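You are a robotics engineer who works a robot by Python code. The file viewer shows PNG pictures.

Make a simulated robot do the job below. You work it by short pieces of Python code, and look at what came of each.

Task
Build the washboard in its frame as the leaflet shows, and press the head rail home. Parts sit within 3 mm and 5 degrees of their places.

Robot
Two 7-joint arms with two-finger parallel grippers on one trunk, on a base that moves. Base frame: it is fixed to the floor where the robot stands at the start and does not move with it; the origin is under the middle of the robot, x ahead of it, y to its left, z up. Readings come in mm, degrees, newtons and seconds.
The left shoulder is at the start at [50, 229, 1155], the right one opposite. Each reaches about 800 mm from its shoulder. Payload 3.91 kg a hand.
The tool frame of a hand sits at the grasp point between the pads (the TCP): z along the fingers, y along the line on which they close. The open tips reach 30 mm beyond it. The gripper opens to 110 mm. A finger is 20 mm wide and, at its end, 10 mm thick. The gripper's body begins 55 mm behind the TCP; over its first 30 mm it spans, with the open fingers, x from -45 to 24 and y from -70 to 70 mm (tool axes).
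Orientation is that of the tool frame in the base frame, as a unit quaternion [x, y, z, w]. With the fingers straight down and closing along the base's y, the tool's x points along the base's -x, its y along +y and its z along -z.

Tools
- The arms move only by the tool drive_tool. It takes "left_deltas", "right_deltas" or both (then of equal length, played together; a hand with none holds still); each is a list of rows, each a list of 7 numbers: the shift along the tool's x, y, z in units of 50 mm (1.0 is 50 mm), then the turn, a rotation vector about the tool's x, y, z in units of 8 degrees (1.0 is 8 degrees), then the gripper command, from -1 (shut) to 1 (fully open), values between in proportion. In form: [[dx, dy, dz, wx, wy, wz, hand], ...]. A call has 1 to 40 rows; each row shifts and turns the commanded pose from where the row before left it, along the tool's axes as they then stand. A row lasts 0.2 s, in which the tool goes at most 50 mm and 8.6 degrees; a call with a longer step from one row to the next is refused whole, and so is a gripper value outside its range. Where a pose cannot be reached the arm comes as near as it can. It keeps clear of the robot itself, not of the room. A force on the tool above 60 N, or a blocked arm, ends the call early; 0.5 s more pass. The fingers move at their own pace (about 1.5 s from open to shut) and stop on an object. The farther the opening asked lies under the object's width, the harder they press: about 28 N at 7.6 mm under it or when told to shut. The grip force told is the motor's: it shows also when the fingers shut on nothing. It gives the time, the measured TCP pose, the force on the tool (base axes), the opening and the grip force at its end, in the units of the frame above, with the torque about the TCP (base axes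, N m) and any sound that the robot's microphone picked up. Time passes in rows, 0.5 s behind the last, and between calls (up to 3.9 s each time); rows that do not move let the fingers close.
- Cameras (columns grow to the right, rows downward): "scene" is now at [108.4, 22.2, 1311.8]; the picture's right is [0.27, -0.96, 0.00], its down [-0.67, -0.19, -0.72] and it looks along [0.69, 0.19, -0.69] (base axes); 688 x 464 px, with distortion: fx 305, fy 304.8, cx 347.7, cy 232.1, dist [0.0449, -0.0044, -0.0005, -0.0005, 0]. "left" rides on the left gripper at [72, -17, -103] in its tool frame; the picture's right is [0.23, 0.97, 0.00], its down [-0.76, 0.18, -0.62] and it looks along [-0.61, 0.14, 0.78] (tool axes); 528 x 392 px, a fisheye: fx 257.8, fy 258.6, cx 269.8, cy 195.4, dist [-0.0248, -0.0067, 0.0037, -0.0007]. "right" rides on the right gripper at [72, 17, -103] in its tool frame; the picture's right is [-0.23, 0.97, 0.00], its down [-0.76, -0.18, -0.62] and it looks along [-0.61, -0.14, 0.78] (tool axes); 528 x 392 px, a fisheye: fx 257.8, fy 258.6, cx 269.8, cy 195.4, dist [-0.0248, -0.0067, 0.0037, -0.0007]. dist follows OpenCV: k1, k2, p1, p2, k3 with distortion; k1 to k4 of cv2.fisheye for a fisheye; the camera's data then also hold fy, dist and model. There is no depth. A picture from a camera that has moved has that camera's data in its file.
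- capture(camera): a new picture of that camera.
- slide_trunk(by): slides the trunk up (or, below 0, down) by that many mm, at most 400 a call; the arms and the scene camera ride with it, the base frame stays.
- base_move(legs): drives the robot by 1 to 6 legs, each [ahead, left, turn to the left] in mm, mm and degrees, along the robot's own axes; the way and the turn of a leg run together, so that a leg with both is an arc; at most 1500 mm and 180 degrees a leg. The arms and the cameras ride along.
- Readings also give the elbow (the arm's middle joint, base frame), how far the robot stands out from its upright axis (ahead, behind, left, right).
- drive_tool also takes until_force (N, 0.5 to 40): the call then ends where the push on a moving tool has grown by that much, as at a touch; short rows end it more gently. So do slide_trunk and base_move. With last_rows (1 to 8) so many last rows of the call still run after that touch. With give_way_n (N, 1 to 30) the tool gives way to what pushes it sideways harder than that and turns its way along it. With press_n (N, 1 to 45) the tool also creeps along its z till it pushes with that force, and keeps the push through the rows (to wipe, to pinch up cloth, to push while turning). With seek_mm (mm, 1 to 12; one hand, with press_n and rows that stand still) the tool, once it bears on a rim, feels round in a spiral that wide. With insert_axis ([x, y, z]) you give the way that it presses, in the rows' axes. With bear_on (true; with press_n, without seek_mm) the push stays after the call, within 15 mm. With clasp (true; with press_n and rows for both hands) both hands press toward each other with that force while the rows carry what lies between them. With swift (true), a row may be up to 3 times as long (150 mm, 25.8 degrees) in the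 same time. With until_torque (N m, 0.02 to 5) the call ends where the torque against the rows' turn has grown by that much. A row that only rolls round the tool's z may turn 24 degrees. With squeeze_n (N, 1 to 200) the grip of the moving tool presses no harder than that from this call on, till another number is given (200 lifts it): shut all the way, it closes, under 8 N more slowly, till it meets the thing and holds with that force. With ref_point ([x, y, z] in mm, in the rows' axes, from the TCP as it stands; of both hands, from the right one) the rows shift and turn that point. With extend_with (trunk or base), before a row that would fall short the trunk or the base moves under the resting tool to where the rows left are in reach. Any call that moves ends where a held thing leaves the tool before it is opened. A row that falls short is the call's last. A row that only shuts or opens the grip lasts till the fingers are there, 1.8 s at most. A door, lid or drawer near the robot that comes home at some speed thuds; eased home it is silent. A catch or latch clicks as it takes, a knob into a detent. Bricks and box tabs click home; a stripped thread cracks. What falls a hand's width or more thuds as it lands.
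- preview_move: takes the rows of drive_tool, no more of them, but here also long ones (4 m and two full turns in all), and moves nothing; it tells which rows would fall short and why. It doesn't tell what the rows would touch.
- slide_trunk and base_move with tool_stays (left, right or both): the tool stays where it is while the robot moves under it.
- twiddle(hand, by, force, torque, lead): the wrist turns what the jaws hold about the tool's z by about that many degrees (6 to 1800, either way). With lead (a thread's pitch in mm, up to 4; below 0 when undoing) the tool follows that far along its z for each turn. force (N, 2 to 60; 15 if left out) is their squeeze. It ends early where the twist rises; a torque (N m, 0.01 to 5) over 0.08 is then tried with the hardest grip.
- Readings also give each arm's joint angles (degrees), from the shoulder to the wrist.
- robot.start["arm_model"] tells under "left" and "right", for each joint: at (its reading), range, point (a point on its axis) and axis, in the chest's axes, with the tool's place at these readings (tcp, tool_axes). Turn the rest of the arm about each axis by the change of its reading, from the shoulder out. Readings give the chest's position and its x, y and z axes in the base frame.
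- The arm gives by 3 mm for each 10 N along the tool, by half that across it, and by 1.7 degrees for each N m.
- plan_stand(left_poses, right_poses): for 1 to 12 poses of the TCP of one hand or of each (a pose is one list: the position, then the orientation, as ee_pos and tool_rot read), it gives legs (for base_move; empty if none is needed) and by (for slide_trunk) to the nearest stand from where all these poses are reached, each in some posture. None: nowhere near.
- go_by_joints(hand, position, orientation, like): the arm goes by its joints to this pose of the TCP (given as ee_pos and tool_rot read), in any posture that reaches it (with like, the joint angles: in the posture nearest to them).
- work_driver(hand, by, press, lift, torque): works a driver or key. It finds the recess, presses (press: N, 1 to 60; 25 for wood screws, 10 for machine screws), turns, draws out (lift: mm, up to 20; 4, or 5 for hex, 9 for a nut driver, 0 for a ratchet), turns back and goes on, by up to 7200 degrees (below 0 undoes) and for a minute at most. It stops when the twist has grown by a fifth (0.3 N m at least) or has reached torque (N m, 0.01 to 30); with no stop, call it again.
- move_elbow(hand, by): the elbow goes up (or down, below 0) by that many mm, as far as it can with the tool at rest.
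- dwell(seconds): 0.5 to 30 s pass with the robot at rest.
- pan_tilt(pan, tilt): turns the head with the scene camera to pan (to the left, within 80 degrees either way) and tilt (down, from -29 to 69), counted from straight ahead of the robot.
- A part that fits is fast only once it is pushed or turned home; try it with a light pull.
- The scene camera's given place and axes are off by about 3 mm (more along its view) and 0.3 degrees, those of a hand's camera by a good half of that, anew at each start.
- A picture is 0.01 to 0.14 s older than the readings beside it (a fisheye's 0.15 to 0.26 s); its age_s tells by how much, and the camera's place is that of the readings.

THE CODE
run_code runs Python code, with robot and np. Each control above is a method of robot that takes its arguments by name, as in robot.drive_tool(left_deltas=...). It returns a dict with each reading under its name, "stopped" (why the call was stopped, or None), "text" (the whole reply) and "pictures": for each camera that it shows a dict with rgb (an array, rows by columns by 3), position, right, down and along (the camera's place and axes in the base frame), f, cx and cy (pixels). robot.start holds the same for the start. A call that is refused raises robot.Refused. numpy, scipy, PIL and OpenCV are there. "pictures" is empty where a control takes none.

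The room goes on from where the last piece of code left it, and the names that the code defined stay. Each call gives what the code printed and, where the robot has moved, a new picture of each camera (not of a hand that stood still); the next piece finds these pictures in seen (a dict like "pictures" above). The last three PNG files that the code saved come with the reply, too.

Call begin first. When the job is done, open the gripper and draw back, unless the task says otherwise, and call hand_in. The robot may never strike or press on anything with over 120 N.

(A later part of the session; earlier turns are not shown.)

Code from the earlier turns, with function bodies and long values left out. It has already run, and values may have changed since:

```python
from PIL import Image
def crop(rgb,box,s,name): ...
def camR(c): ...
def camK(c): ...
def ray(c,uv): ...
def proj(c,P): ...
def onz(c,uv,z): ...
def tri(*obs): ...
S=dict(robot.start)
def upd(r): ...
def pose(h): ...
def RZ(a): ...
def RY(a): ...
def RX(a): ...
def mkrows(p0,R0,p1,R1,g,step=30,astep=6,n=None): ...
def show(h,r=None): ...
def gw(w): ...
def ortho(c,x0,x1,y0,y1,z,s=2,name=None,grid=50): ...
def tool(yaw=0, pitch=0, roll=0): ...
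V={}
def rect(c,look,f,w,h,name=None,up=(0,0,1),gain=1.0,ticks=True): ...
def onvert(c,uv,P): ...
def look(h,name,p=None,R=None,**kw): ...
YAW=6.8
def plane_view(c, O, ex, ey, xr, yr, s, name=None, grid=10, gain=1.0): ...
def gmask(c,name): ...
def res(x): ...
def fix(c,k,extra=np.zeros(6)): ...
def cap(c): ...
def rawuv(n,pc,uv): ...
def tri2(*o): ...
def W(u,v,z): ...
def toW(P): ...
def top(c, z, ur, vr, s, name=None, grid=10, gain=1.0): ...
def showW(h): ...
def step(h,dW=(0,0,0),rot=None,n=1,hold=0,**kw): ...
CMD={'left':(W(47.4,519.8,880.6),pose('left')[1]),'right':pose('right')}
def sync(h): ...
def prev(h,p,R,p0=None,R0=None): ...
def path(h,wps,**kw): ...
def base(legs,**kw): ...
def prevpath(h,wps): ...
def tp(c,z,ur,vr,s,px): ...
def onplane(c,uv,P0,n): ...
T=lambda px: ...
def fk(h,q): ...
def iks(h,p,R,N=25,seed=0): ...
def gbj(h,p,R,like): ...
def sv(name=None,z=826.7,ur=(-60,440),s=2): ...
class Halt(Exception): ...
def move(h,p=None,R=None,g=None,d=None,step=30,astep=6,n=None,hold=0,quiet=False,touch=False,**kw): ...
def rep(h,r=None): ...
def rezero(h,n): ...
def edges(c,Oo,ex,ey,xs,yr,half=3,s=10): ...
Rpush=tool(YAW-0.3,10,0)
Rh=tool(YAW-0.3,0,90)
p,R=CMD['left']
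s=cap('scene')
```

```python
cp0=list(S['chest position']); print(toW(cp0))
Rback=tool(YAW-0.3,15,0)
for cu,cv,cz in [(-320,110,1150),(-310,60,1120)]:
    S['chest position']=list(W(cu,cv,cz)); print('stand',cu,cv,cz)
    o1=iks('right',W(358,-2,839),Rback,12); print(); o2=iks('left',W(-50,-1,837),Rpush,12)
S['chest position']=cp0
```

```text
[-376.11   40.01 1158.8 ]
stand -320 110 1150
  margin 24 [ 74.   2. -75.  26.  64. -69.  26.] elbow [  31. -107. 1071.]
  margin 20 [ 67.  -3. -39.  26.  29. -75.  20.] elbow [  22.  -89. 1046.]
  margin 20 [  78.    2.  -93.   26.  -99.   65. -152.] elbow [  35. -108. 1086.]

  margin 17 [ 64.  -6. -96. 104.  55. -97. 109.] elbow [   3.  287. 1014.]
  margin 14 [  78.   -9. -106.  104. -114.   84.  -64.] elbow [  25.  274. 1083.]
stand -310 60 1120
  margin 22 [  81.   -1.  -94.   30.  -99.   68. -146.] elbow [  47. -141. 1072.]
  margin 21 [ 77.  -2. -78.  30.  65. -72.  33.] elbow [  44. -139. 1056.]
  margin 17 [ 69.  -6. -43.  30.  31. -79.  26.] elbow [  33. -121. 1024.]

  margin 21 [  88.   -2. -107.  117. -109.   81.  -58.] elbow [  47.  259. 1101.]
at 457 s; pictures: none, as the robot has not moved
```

```python
Rpush2=tool(YAW-0.3,10,180)
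move('left',W(10,200,970),tool(YAW,5,110),g=1.0)
move('left',W(10,220,970),Rpush2)
move('right',W(100,-230,990),tool(YAW+10,20,0))
base([[65,0,0]])
print(S['right_joint angles'],S['left_joint angles'])
prevpath('right',[(W(330,-2,930),Rback),(W(372,-2,900),Rback),(W(372,-2,839),Rback),(W(352,-2,839),Rback)])
prevpath('left',[(W(-55,-1,920),Rpush2),(W(-55,-1,837),Rpush2),(W(-20,-1,837),Rpush2)])
```

```text
left t 459.6 W [  9.72 200.56 970.6 ] err [-0.28  0.56  0.6 ] aerr [0.01 0.16 0.11] F [-0.47  0.26 -1.5 ] T [ 0.01 -0.01  0.03] w 109.9 gf 0.0
left t 462.5 W [ 10.69 221.39 968.3 ] err [ 0.69  1.39 -1.7 ] aerr [-0.1   0.01 -0.07] F [ 0.35 -0.44 -0.6 ] T [ 0.01 -0.02  0.02] w 109.9 gf 0.1
right t 464.1 W [  97.24 -230.13  990.6 ] err [-2.76 -0.13  0.6 ] aerr [0.02 0.31 0.26] F [ 0.87 -0.31  0.1 ] T [-0.04  0.    0.  ] w 110.3 gf 0.1
robot [210.2, -26.3, 7.2] chestW [-311.21   40.33 1158.5 ] out [501.0, 295.0, 522.0, 562.0] stop None
left t 465.5 W [ 72.54 220.66 967.9 ] err [0. 0. 0.] aerr [0. 0. 0.] F [1.41 0.84 0.2 ] T [-0.01 -0.01  0.03] w 109.9 gf 0.0
right t 465.5 W [ 160.45 -229.51  992.2 ] err [0. 0. 0.] aerr [0. 0. 0.] F [-1.04 -0.28  0.4 ] T [-0.01  0.   -0.01] w 110.3 gf 0.0
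[64.6, 60.8, -56.7, 114.9, 70.7, -89.2, 38.2] [90.1, 52.8, -90.7, 127.3, 80.1, -86.6, -105.7]
12 right hand would fall short: row 9, 10, 11 (row 9: joint 4 at its end (1 is at the shoulder); short by 7.0 mm and 0.0 degrees; another posture of the arm reaches the last pose; with extend_with the robot looks for a place from which the rows are in reach)
9 every row is in reach
at 466 s; pictures: scene, right, left
```

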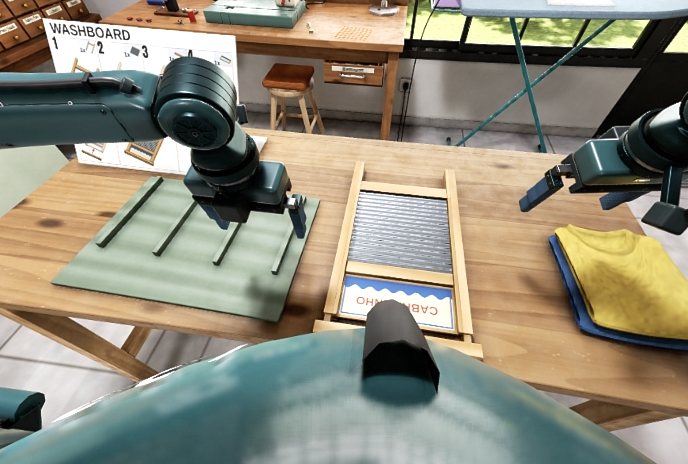

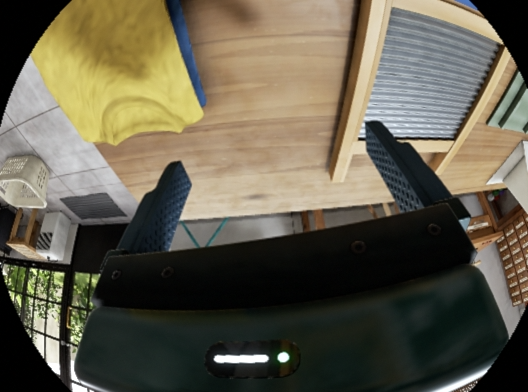

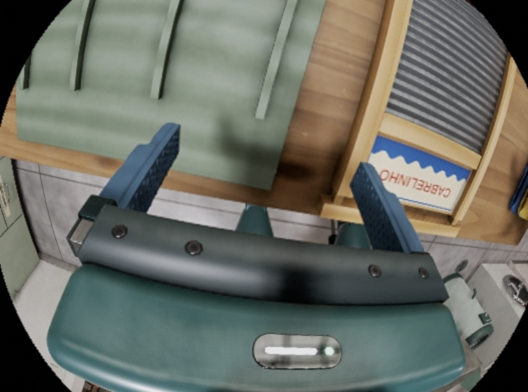

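```python
r=upd(robot.slide_trunk(by=-50)); sync('left'); sync('right'); rep('left',r); rep('right'); print(toW(S['chest position']),S['stands out'])
Rback=tool(YAW-0.3,19,0)
prevpath('right',[(W(330,-2,930),Rback),(W(368,-2,900),Rback),(W(368,-2,839),Rback),(W(352,-2,839),Rback)])
prevpath('left',[(W(-55,-1,920),Rpush2),(W(-55,-1,837),Rpush2),(W(-20,-1,837),Rpush2)])
```

```text
left t 466.7 W [ 72.9  220.32 918.1 ] err [0. 0. 0.] aerr [0. 0. 0.] F [-0.24  0.53 -0.2 ] T [-0.01 -0.01  0.  ] w 109.9 gf 0.0
right t 466.7 W [ 160.38 -230.11  943.4 ] err [0. 0. 0.] aerr [0. 0. 0.] F [0.58 0.64 0.2 ] T [-0.02  0.03  0.02] w 110.3 gf 0.1
[-312.4    39.67 1111.  ] [501.0, 295.0, 523.0, 563.0]
12 every row is in reach
9 every row is in reach
at 467 s; pictures: scene, right, left
```

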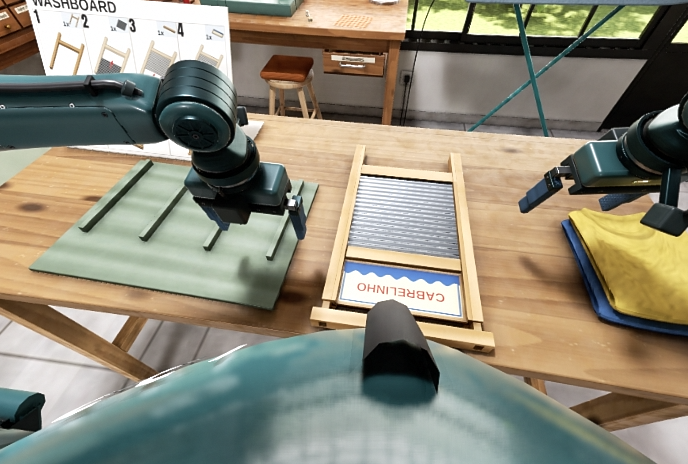

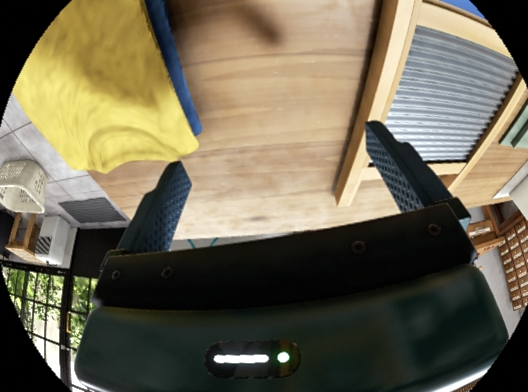

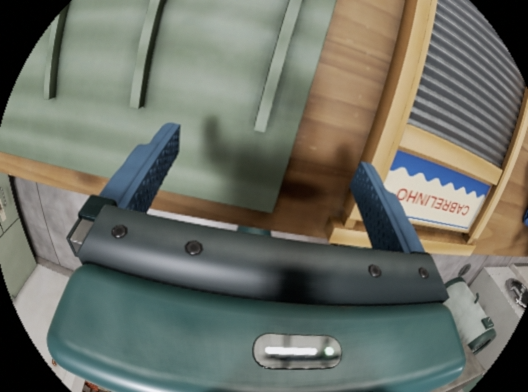

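```python
move('right',W(330,-2,930),Rback,step=20)
move('right',W(368,-2,890),Rback,step=10)
upd(robot.dwell(seconds=0.5)); c=cap('right'); top(c,826.7,(280,430),(-130,130),4,'a.png',10)
move('right',W(368,-2,839),Rback,step=4,until_force=4)
print(S['right_joint angles'],toW(S['right_elbow']))
```

```text
right t 470.2 W [329.2   -0.99 930.8 ] err [-0.8   1.01  0.8 ] aerr [-0.17  0.1   0.1 ] F [ 0.8 -0.9 -0.2] T [0.01 0.01 0.03] w 110.3 gf 0.1
right t 471.8 W [369.36  -2.05 889.9 ] err [ 1.36 -0.05 -0.1 ] aerr [-0.05  0.1   0.11] F [-0.16 -0.48 -0.6 ] T [-0.02  0.03  0.  ] w 110.3 gf 0.1
right t 475.3 W [368.64  -2.16 836.9 ] err [ 0.64 -0.16 -2.1 ] aerr [-0.19  0.11  0.21] F [-0.47  0.26 -0.3 ] T [-0.01  0.03 -0.01] w 110.3 gf 0.2
[75.6, -7.0, -66.1, 24.2, 51.2, -70.7, 31.2] [  37.32 -132.15 1045.  ]
at 475 s; pictures: scene, right, a.png
```

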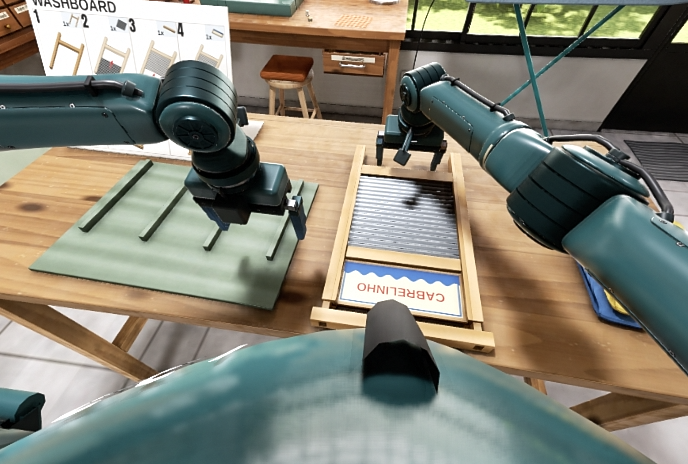

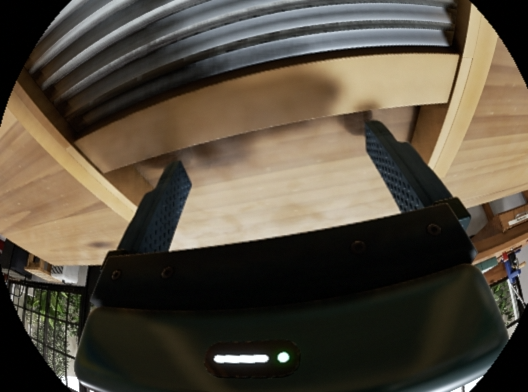

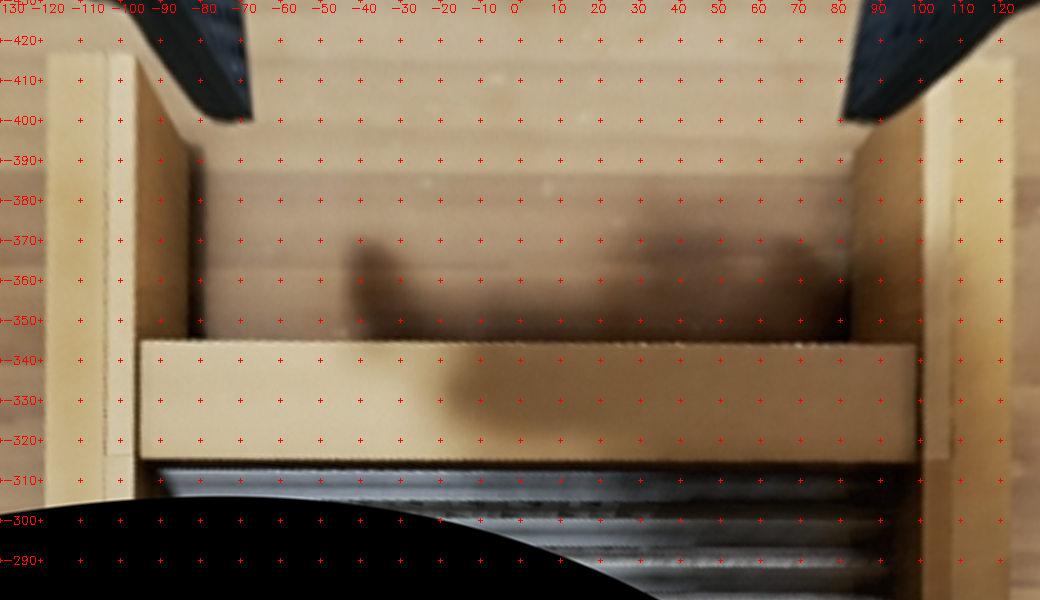

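```python
move('right',W(355,-2,839),Rback,step=1.5,until_force=3,touch=True)
def segdist(A,B):
    a=np.concatenate([np.linspace(A[i],A[i+1],20) for i in range(len(A)-1)]); b=np.concatenate([np.linspace(B[i],B[i+1],20) for i in range(len(B)-1)])
    return np.linalg.norm(a[:,None]-b[None],axis=2).min()
def armgap():
    L=fk('left',S['left_joint angles']);R_=fk('right',S['right_joint angles'])
    return round(segdist(np.vstack([L[2][1:],L[0]]),np.vstack([R_[2][1:],R_[0]])))
prevpath('left',[(W(-52,100,900),Rpush2),(W(-52,-1,890),Rpush2),(W(-52,-1,837),Rpush2),(W(-20,-1,837),Rpush2)])
move('left',W(-52,120,900),Rpush2,step=15); print('gap',armgap())
move('left',W(-52,50,885),Rpush2,step=5,until_force=5); print('gap',armgap())
```

```text
right t 477.4 W [354.25  -2.06 837.5 ] err [-0.75 -0.06 -1.5 ] aerr [-0.3   0.11  0.19] F [-0.79  0.09 -0.7 ] T [0.   0.03 0.  ] w 110.3 gf 0.1
10 every row is in reach
left t 480.0 W [-53.81 118.81 900.  ] err [-1.81 -1.19  0.  ] aerr [-0.12 -0.11  0.05] F [-0.24  0.53  0.6 ] T [-0.02  0.01  0.03] w 109.9 gf 0.1
gap 291
left t 483.4 W [-49.58  50.42 884.4 ] err [ 2.42  0.42 -0.6 ] aerr [-0.11  0.01  0.05] F [-0.21 -0.08 -0.5 ] T [-0.02 -0.01  0.02] w 109.9 gf 0.1
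gap 222
at 483 s; pictures: scene, right, left
```

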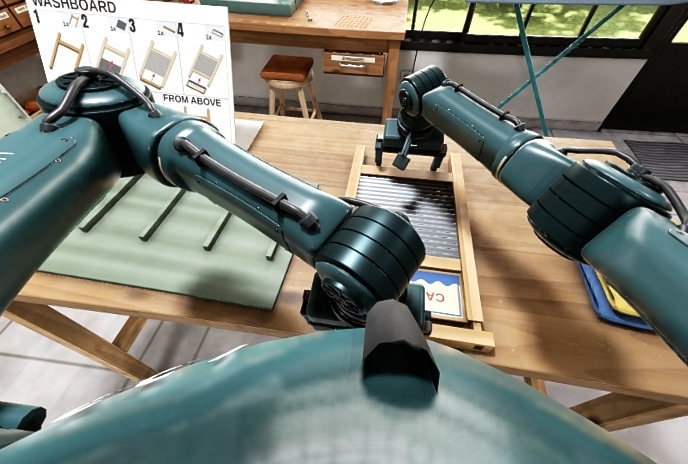

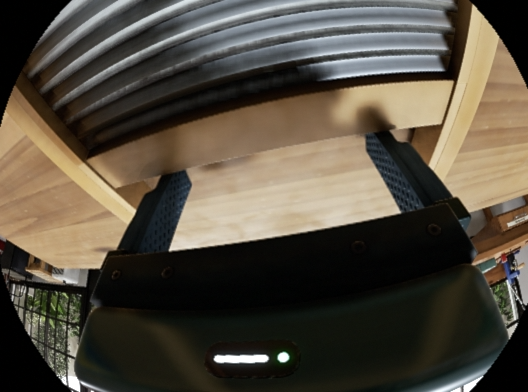

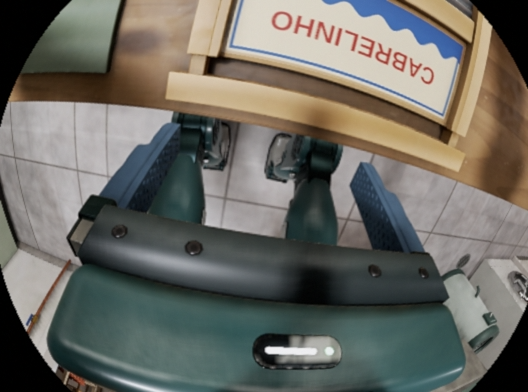

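```python
move('left',W(-54,-0.5,880),Rpush2,step=5,until_force=5); print('gap',armgap())
move('left',W(-54,-0.5,837),Rpush2,step=4,until_force=5); print('gap',armgap())
def lv(name=None):
    c=cap('left'); return top(c,826.7,(-45,45),(-145,145),4.5,name,10)
a=lv()
move('left',d=(24,0,0),step=1.0,until_force=8,touch=True,hold=3); 
upd(robot.dwell(seconds=0.7)); rep('left'); rep('right'); print('gap',armgap())
b=lv(); Image.fromarray(np.vstack([a,b])).save('a.png')
```

```text
left t 486.0 W [-53.16  -0.71 878.8 ] err [ 0.84 -0.21 -1.2 ] aerr [-0.11  0.01  0.05] F [ 0.25 -0.43 -1.3 ] T [ 0.    0.02 -0.01] w 109.9 gf 0.1
gap 172
left t 488.6 W [-53.44  -1.38 837.3 ] err [ 0.56 -0.88  0.3 ] aerr [-0.11  0.01  0.05] F [0.12 0.19 0.4 ] T [ 0.03 -0.04 -0.02] w 109.9 gf 0.0
gap 175
left t 494.2 W [-30.02  -0.05 837.3 ] err [-0.02  0.45  0.3 ] aerr [-0.11  0.01  0.05] F [0.43 0.25 0.  ] T [-0.01  0.   -0.04] w 109.9 gf 0.1
left t 494.9 W [-30.02  -0.05 837.3 ] err [-0.02  0.45  0.3 ] aerr [-0.11  0.01  0.05] F [0.25 0.37 0.4 ] T [-0.04  0.01 -0.02] w 109.9 gf 0.0
right t 494.9 W [354.37  -1.87 837.7 ] err [-0.63  0.13 -1.3 ] aerr [-0.19  0.11  0.21] F [0.  0.  0.1] T [-0.01 -0.04  0.01] w 110.3 gf 0.2
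gap 172
at 495 s; pictures: scene, left, a.png
```

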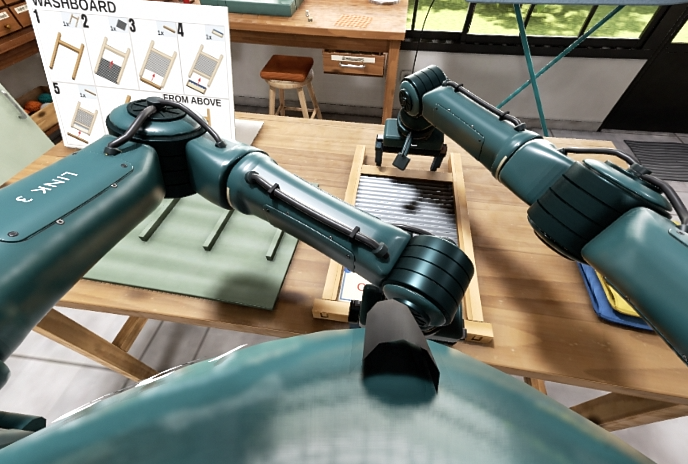

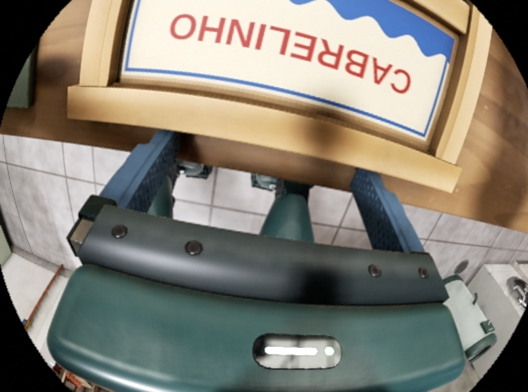

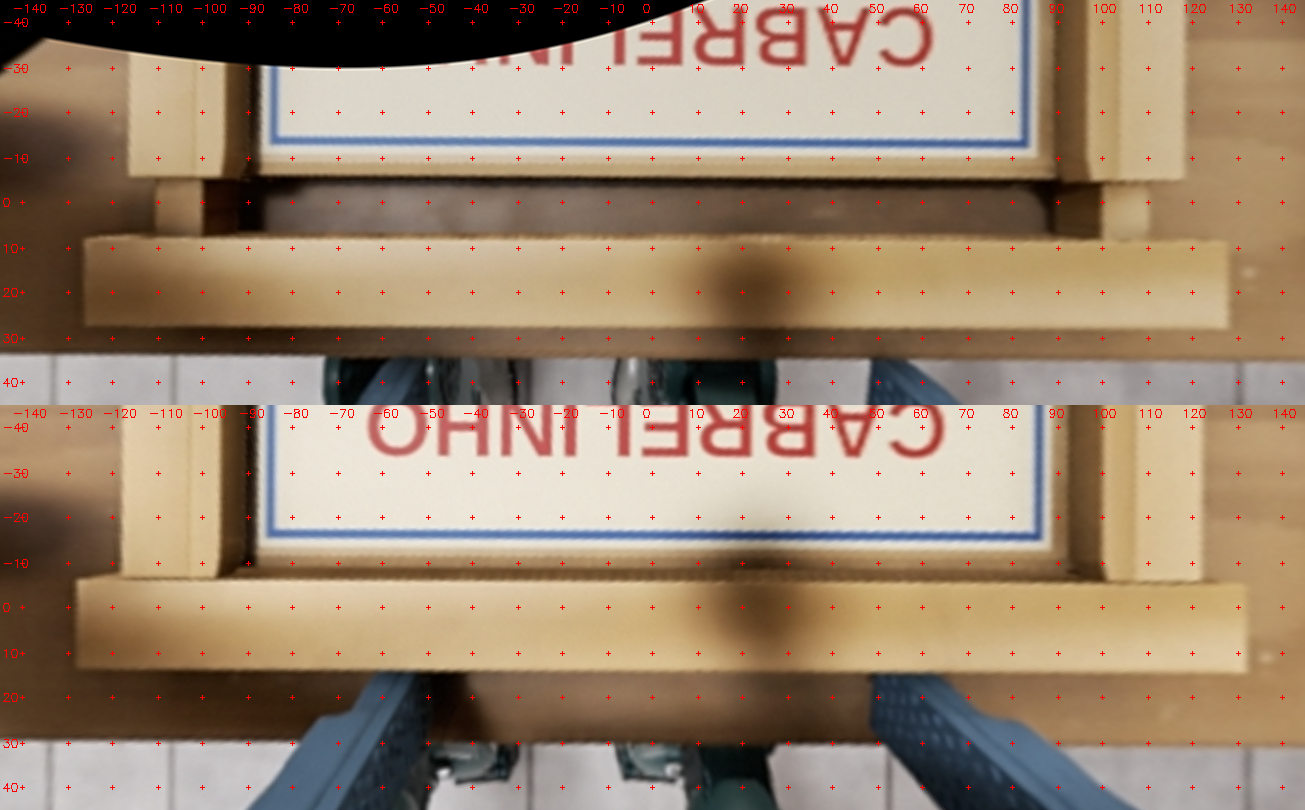

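```python
r=move('left',d=(8,0,0),step=0.8,until_force=15,touch=True,hold=3); print(r['text'].split('\n')[-12:])
upd(robot.dwell(seconds=0.7)); rep('left'); rep('right')
a=lv()
r=move('left',d=(8,0,0),step=0.8,until_force=18,touch=True,hold=3)
upd(robot.dwell(seconds=0.7)); rep('left'); rep('right')
b=lv(); Image.fromarray(np.vstack([a,b])).save('a.png')
```

```text
left t 497.7 W [-24.46  -1.61 838.  ] err [-2.46 -1.11  1.  ] aerr [-0.06  0.7  -0.06] F [-8.59  0.62  0.3 ] T [0.02 0.23 0.08] w 109.9 gf 0.0
   > heard: snap
['right_grip_force: 0.1', 'right_joint angles: [73.3, -2.0, -66.8, 36.0, 49.7, -74.2, 36.8]', 'right_elbow: [584.3, -182.8, 1029.6]', "left joints allow a turn about the tool's z of: [110.0, -250.0]", 'trunk travel left (down, up): [-328.0, 175.0]', 'robot x, y, heading: [210.5, -26.3, 7.2]', 'stands out: [691.0, 295.0, 304.0, 295.0]', 'chest position: [212.5, -27.0, 1111.0]', 'chest axes: [[0.9924, 0.1233, 0.0004], [-0.1233, 0.9924, 0.0], [-0.0004, -0.0001, 1.0]]', 'head pan, tilt: [7.9, 50.0]', 'heard: snap', 'stops so far: 2, the hardest at 63 N']
left t 498.4 W [-24.46  -1.61 838.  ] err [-2.46 -1.11  1.  ] aerr [-0.06  0.7  -0.06] F [-8.25  0.08  1.  ] T [-0.    0.24  0.13] w 109.9 gf 0.0
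right t 498.4 W [355.87  -1.14 839.  ] err [0.87 0.86 0.  ] aerr [-0.07 -0.15  0.12] F [ 5.65 -0.77  1.6 ] T [ 0.01 -0.08 -0.07] w 110.3 gf 0.1
left t 501.4 W [-20.97  -1.02 838.8 ] err [-6.97 -0.52  1.8 ] aerr [-0.11  1.51 -0.19] F [-17.84  -0.09   0.1 ] T [0.02 0.49 0.19] w 109.9 gf 0.0
left t 502.1 W [-20.97  -1.02 838.8 ] err [-6.97 -0.52  1.8 ] aerr [-0.11  1.51 -0.19] F [-18.1    0.24   0.6 ] T [0.02 0.51 0.2 ] w 109.9 gf 0.0
right t 502.1 W [358.4   -1.04 840.3 ] err [3.4  0.96 1.3 ] aerr [-0.09 -0.82 -0.  ] F [11.68  0.02  2.9 ] T [ 0.02 -0.19 -0.06] w 110.3 gf 0.1
at 502 s; pictures: scene, right, left, a.png
```

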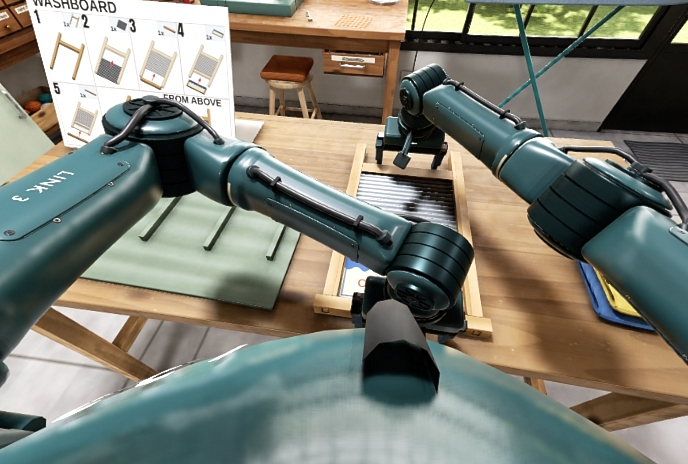

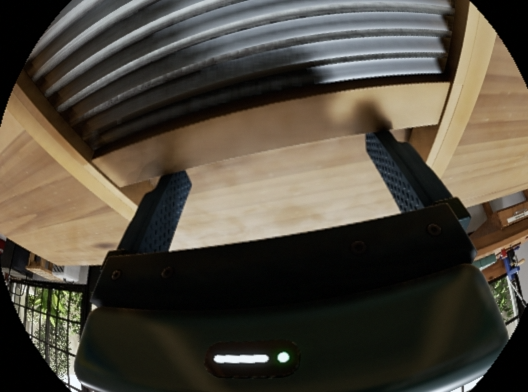

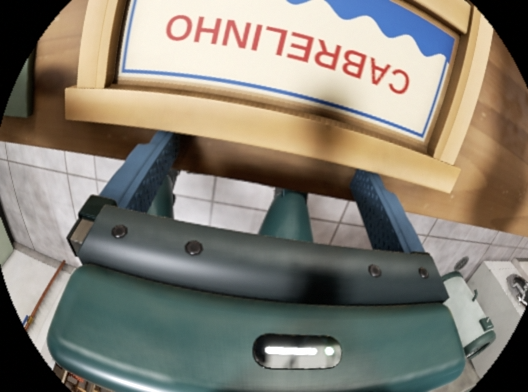

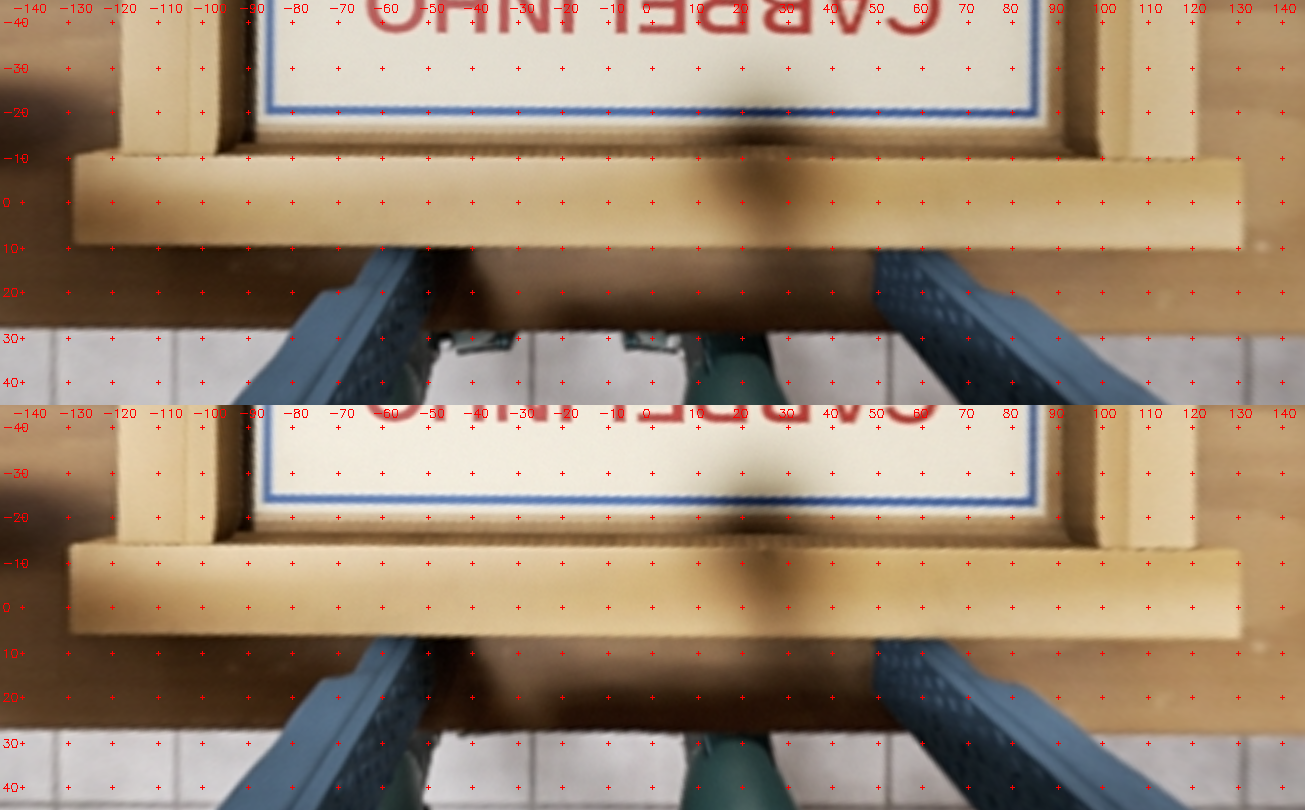

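```python
r=move('left',d=(10,0,0),step=0.8,until_force=14,touch=True,hold=3)
upd(robot.dwell(seconds=0.7)); rep('left'); rep('right')
a=lv()
move('left',W(-42,-0.5,837),Rpush2,step=2)
rep('right')
b=lv(); Image.fromarray(np.vstack([a,b])).save('a.png')
```

```text
left t 505.5 W [-15.12  -1.82 839.4 ] err [-11.12  -1.32   2.4 ] aerr [ 0.07  2.53 -0.29] F [-27.99   0.92   0.6 ] T [-0.01  0.8   0.28] w 110.0 gf 0.2
left t 506.2 W [-15.12  -1.82 839.4 ] err [-11.12  -1.32   2.4 ] aerr [ 0.07  2.53 -0.29] F [-28.34   1.36   0.3 ] T [-0.02  0.78  0.3 ] w 110.0 gf 0.0
right t 506.2 W [361.36  -2.4  843.2 ] err [ 6.36 -0.4   4.2 ] aerr [ 0.01 -1.66 -0.2 ] F [23.95  0.67  4.2 ] T [ 0.02 -0.43 -0.12] w 110.3 gf 0.1
left t 510.5 W [-40.14  -0.45 837.4 ] err [1.86 0.05 0.4 ] aerr [-0.11  0.01  0.05] F [0.44 0.35 0.7 ] T [-0.03  0.01  0.  ] w 109.9 gf 0.1
right t 510.5 W [356.09  -0.97 840.3 ] err [1.09 1.03 1.3 ] aerr [-0.08 -0.26  0.12] F [ 4.62 -0.95  3.8 ] T [ 0.06 -0.02 -0.05] w 110.3 gf 0.0
at 510 s; pictures: scene, left, a.png
```

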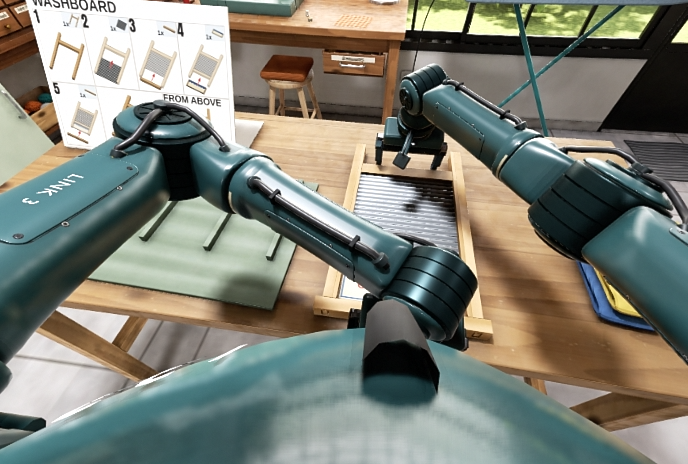

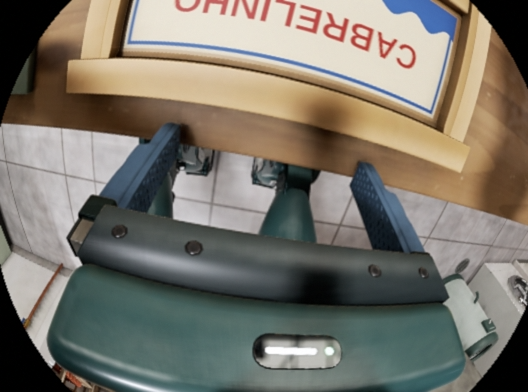

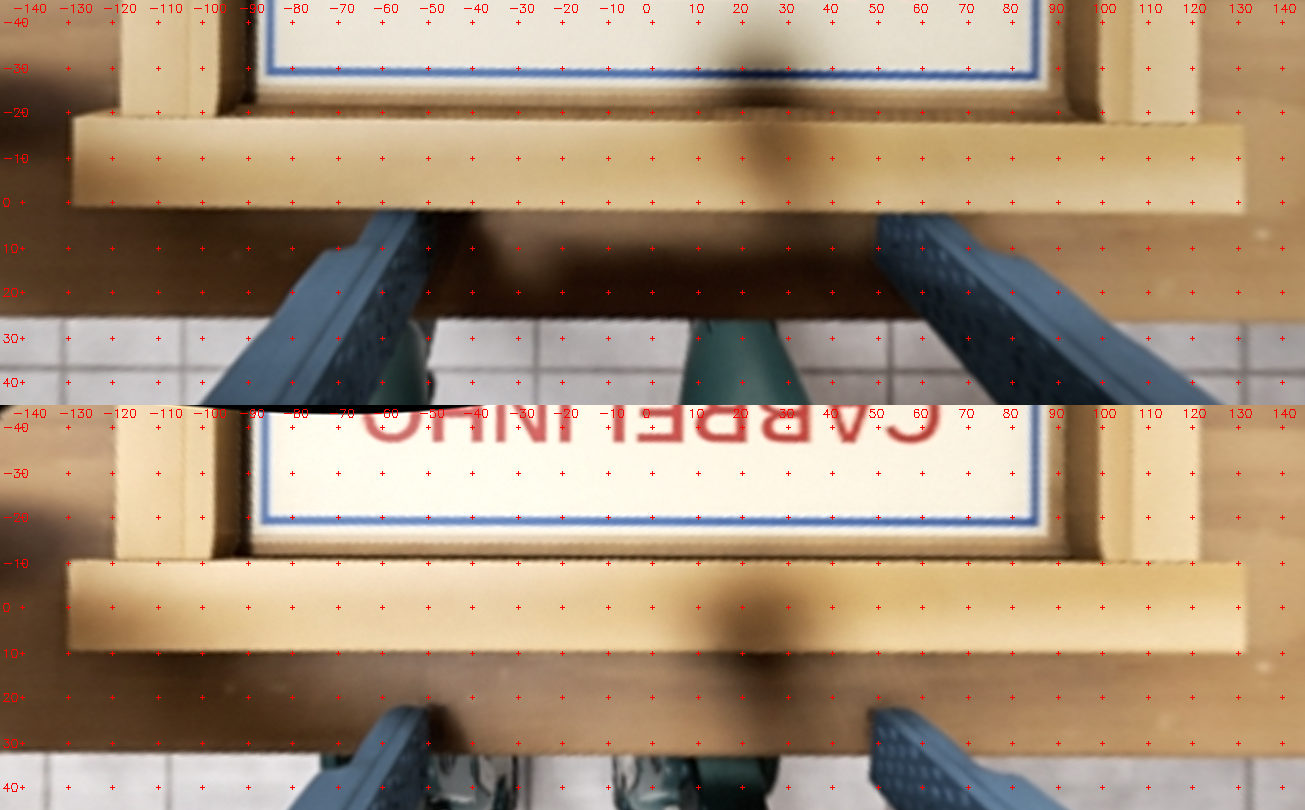

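```python
move('left',W(-48,10,885),Rpush2,step=6,until_force=6)
move('left',W(0,200,930),Rpush2,step=15); print('gap',armgap())
move('right',W(366,-2,843),Rback,step=3)
move('right',W(362,-2,900),Rback,step=10)
look('right','z0',W(330,-10,960),tool(YAW,10,0),step=15)
top(V['z0'],816,(180,440),(-150,150),4,'a.png',20)
move('right',W(150,-260,990),tool(YAW+10,20,0),step=25); print('gap',armgap())
```

```text
left t 512.8 W [-46.49   9.57 887.5 ] err [ 1.51 -0.43  2.5 ] aerr [-0.23 -0.1   0.04] F [ 0.85  0.4  -0.9 ] T [-0.01  0.    0.  ] w 109.9 gf 0.1
left t 516.0 W [  1.91 200.99 932.7 ] err [1.91 0.99 2.7 ] aerr [-0.23  0.02  0.04] F [ 0.67 -0.28 -0.4 ] T [-0.01 -0.02 -0.03] w 109.9 gf 0.1
gap 340
right t 517.0 W [364.88  -1.61 841.  ] err [-1.12  0.39 -2.  ] aerr [-0.05  0.1   0.11] F [-0.3   0.04  1.  ] T [-0.02  0.01  0.01] w 110.3 gf 0.1
right t 518.7 W [361.21  -0.27 898.9 ] err [-0.79  1.73 -1.1 ] aerr [-0.17  0.1   0.1 ] F [ 0.   0.  -0.2] T [0.   0.   0.03] w 110.3 gf 0.1
right t 520.2 W [327.63  -9.96 959.  ] err [-2.37  0.04 -1.  ] aerr [ 0.23  0.11 -0.11] F [ 0.74 -0.59  0.  ] T [-0.01 -0.02  0.  ] w 110.3 gf 0.1
right t 523.8 W [ 148.09 -258.86  990.4 ] err [-1.91  1.14  0.4 ] aerr [ 0.05 -0.03  0.14] F [-0.04 -0.3  -0.4 ] T [0.   0.01 0.02] w 110.3 gf 0.0
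gap 453
at 524 s; pictures: scene, right, left, a.png
```

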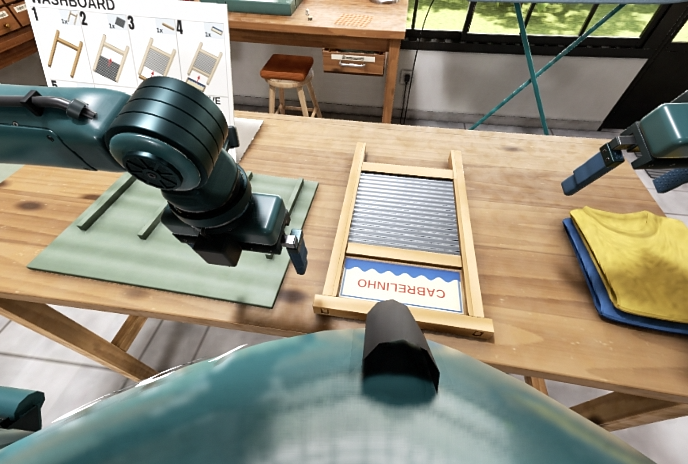

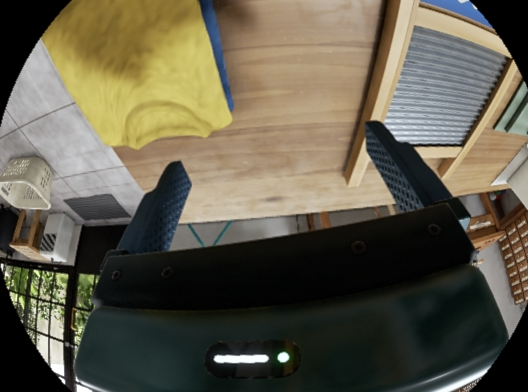

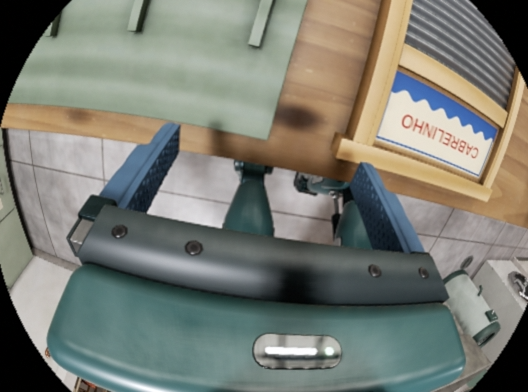

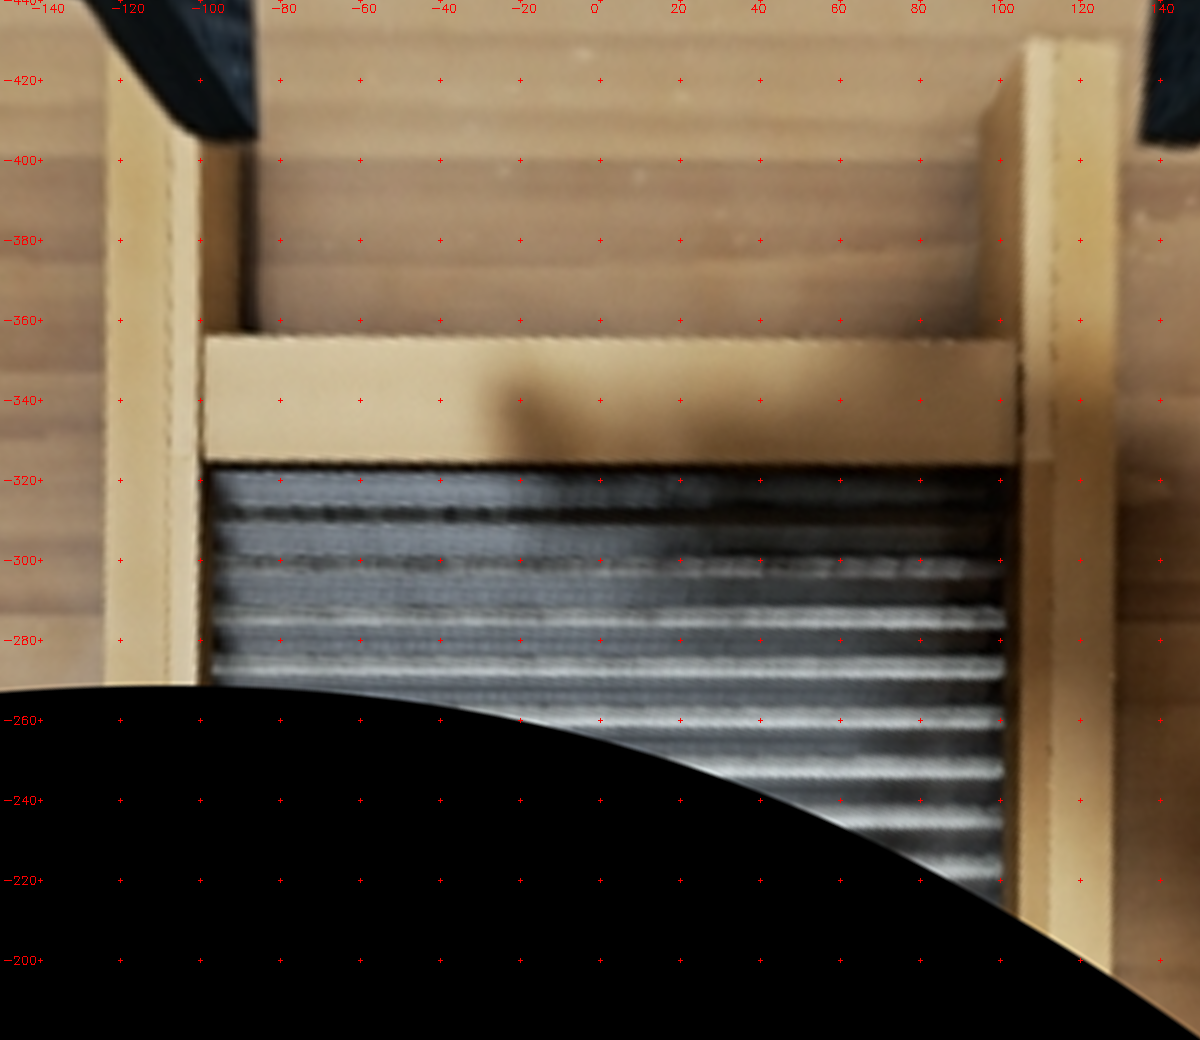

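```python
Rh=tool(YAW-0.3,0,90)
move('left',W(0,100,920),Rh,g=gw(34))
move('left',W(0,0,880),Rh,step=15)
move('left',W(0,0,849.5),Rh,step=3,until_force=4)
a=sv(ur=(-40,440),s=2)
p,R=CMD['left']
path('left',[(p,R,gw(w)) for w in (28,24,20,14,10,10)])
move('left',d=(-7,0,0),step=0.7,until_force=8,touch=True,hold=4)
b=sv(ur=(-40,440),s=2)
Image.fromarray(np.hstack([a,b])).save('a.png')
```

```text
left t 527.5 W [  0.6   99.63 920.4 ] err [ 0.6  -0.37  0.4 ] aerr [ 0.09  0.08 -0.42] F [0.12 0.99 0.6 ] T [-0.04  0.02  0.02] w 33.6 gf 0.0
left t 529.5 W [  3.26   2.03 878.7 ] err [ 3.26  2.03 -1.3 ] aerr [ 0.16 -0.01  0.15] F [-0.14  0.52  0.2 ] T [ 0.03 -0.01 -0.01] w 33.6 gf 0.1
left t 532.3 W [  2.79  -0.23 848.1 ] err [ 2.79 -0.23 -1.4 ] aerr [ 0.08 -0.09  0.15] F [-0.01 -0.91  0.3 ] T [ 0.02 -0.03 -0.01] w 33.6 gf 0.1
left t 534.2 W [  1.12   0.97 849.8 ] err [1.12 0.97 0.3 ] aerr [ 0.17  0.15 -0.01] F [-4.63 -0.86 -0.3 ] T [ 0.05 -0.04  0.01] w 19.3 gf 27.6
left t 537.9 W [ -4.89   1.19 849.8 ] err [2.11 1.19 0.3 ] aerr [ 0.09  0.08 -0.01] F [2.44 1.02 0.4 ] T [-0.02 -0.02 -0.06] w 19.3 gf 27.6
at 538 s; pictures: scene, left, a.png
```

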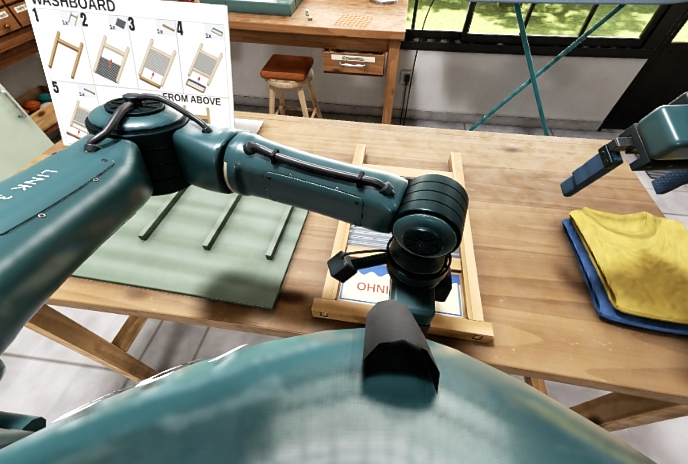

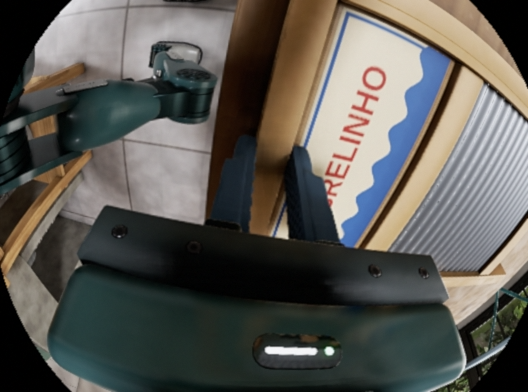

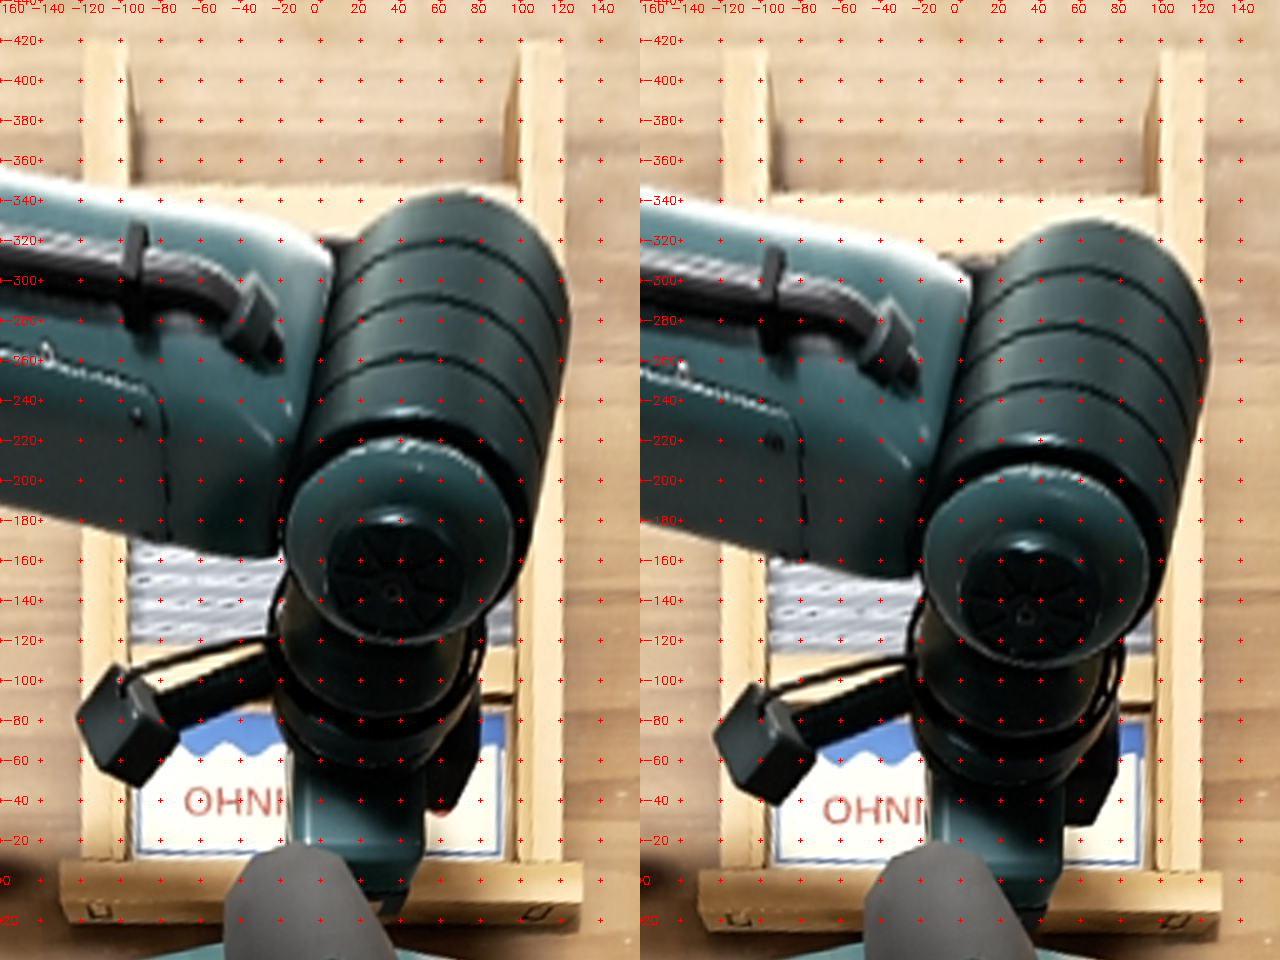

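```python
move('left',d=(1,0,0),n=2)
p,R=CMD['left']
path('left',[(p,R,gw(w)) for w in (18,24,32,36,36)])
move('left',d=(0,0,40),step=6)
look('left','z1',W(60,0,960),tool(YAW,0,90),g=1.0)
look('left','z2',W(110,0,1000),tool(YAW,8,0))
a=top(V['z1'],820,(-30,200),(-150,150),3.5,None,20)
b=top(V['z2'],820,(-30,360),(-150,150),3.5,None,20)
Image.fromarray(a).save('a.png');Image.fromarray(b).save('b.png')
move('left',W(20,330,1040),tool(YAW,10,0))
upd(robot.pan_tilt(pan=10,tilt=45))
```

```text
left t 538.6 W [ -4.83   1.68 849.9 ] err [1.17 1.68 0.4 ] aerr [ 0.09  0.08 -0.18] F [ 1.17 -1.15  0.2 ] T [-0.02 -0.04 -0.02] w 19.3 gf 28.2
left t 540.7 W [ -4.14   1.6  849.3 ] err [ 1.86  1.6  -0.2 ] aerr [ 0.09  0.08 -0.18] F [-0.02  0.71  0.3 ] T [-0.01  0.    0.  ] w 36.3 gf 0.0
left t 542.5 W [ -3.89   1.17 889.9 ] err [2.11 1.17 0.4 ] aerr [ 0.    0.   -0.18] F [-0.13 -0.29 -0.5 ] T [0.05 0.01 0.  ] w 36.3 gf 0.1
left t 543.8 W [ 63.46   1.8  960.9 ] err [3.46 1.8  0.9 ] aerr [ 0.    0.   -0.15] F [ 0.4  -0.05 -0.6 ] T [0.02 0.02 0.  ] w 109.7 gf 0.0
left t 547.9 W [ 111.33    0.42 1001.5 ] err [1.33 0.42 1.5 ] aerr [-0.24  0.09 -0.04] F [ 0.2  -0.02  0.  ] T [-0.05  0.02 -0.01] w 109.7 gf 0.1
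left t 551.4 W [  21.41  329.89 1040.  ] err [ 1.41 -0.11  0.  ] aerr [-0.12  0.24 -0.02] F [-0.63 -0.23  0.5 ] T [0.   0.04 0.02] w 109.7 gf 0.1
at 552 s; pictures: scene, left, a.png, b.png
```

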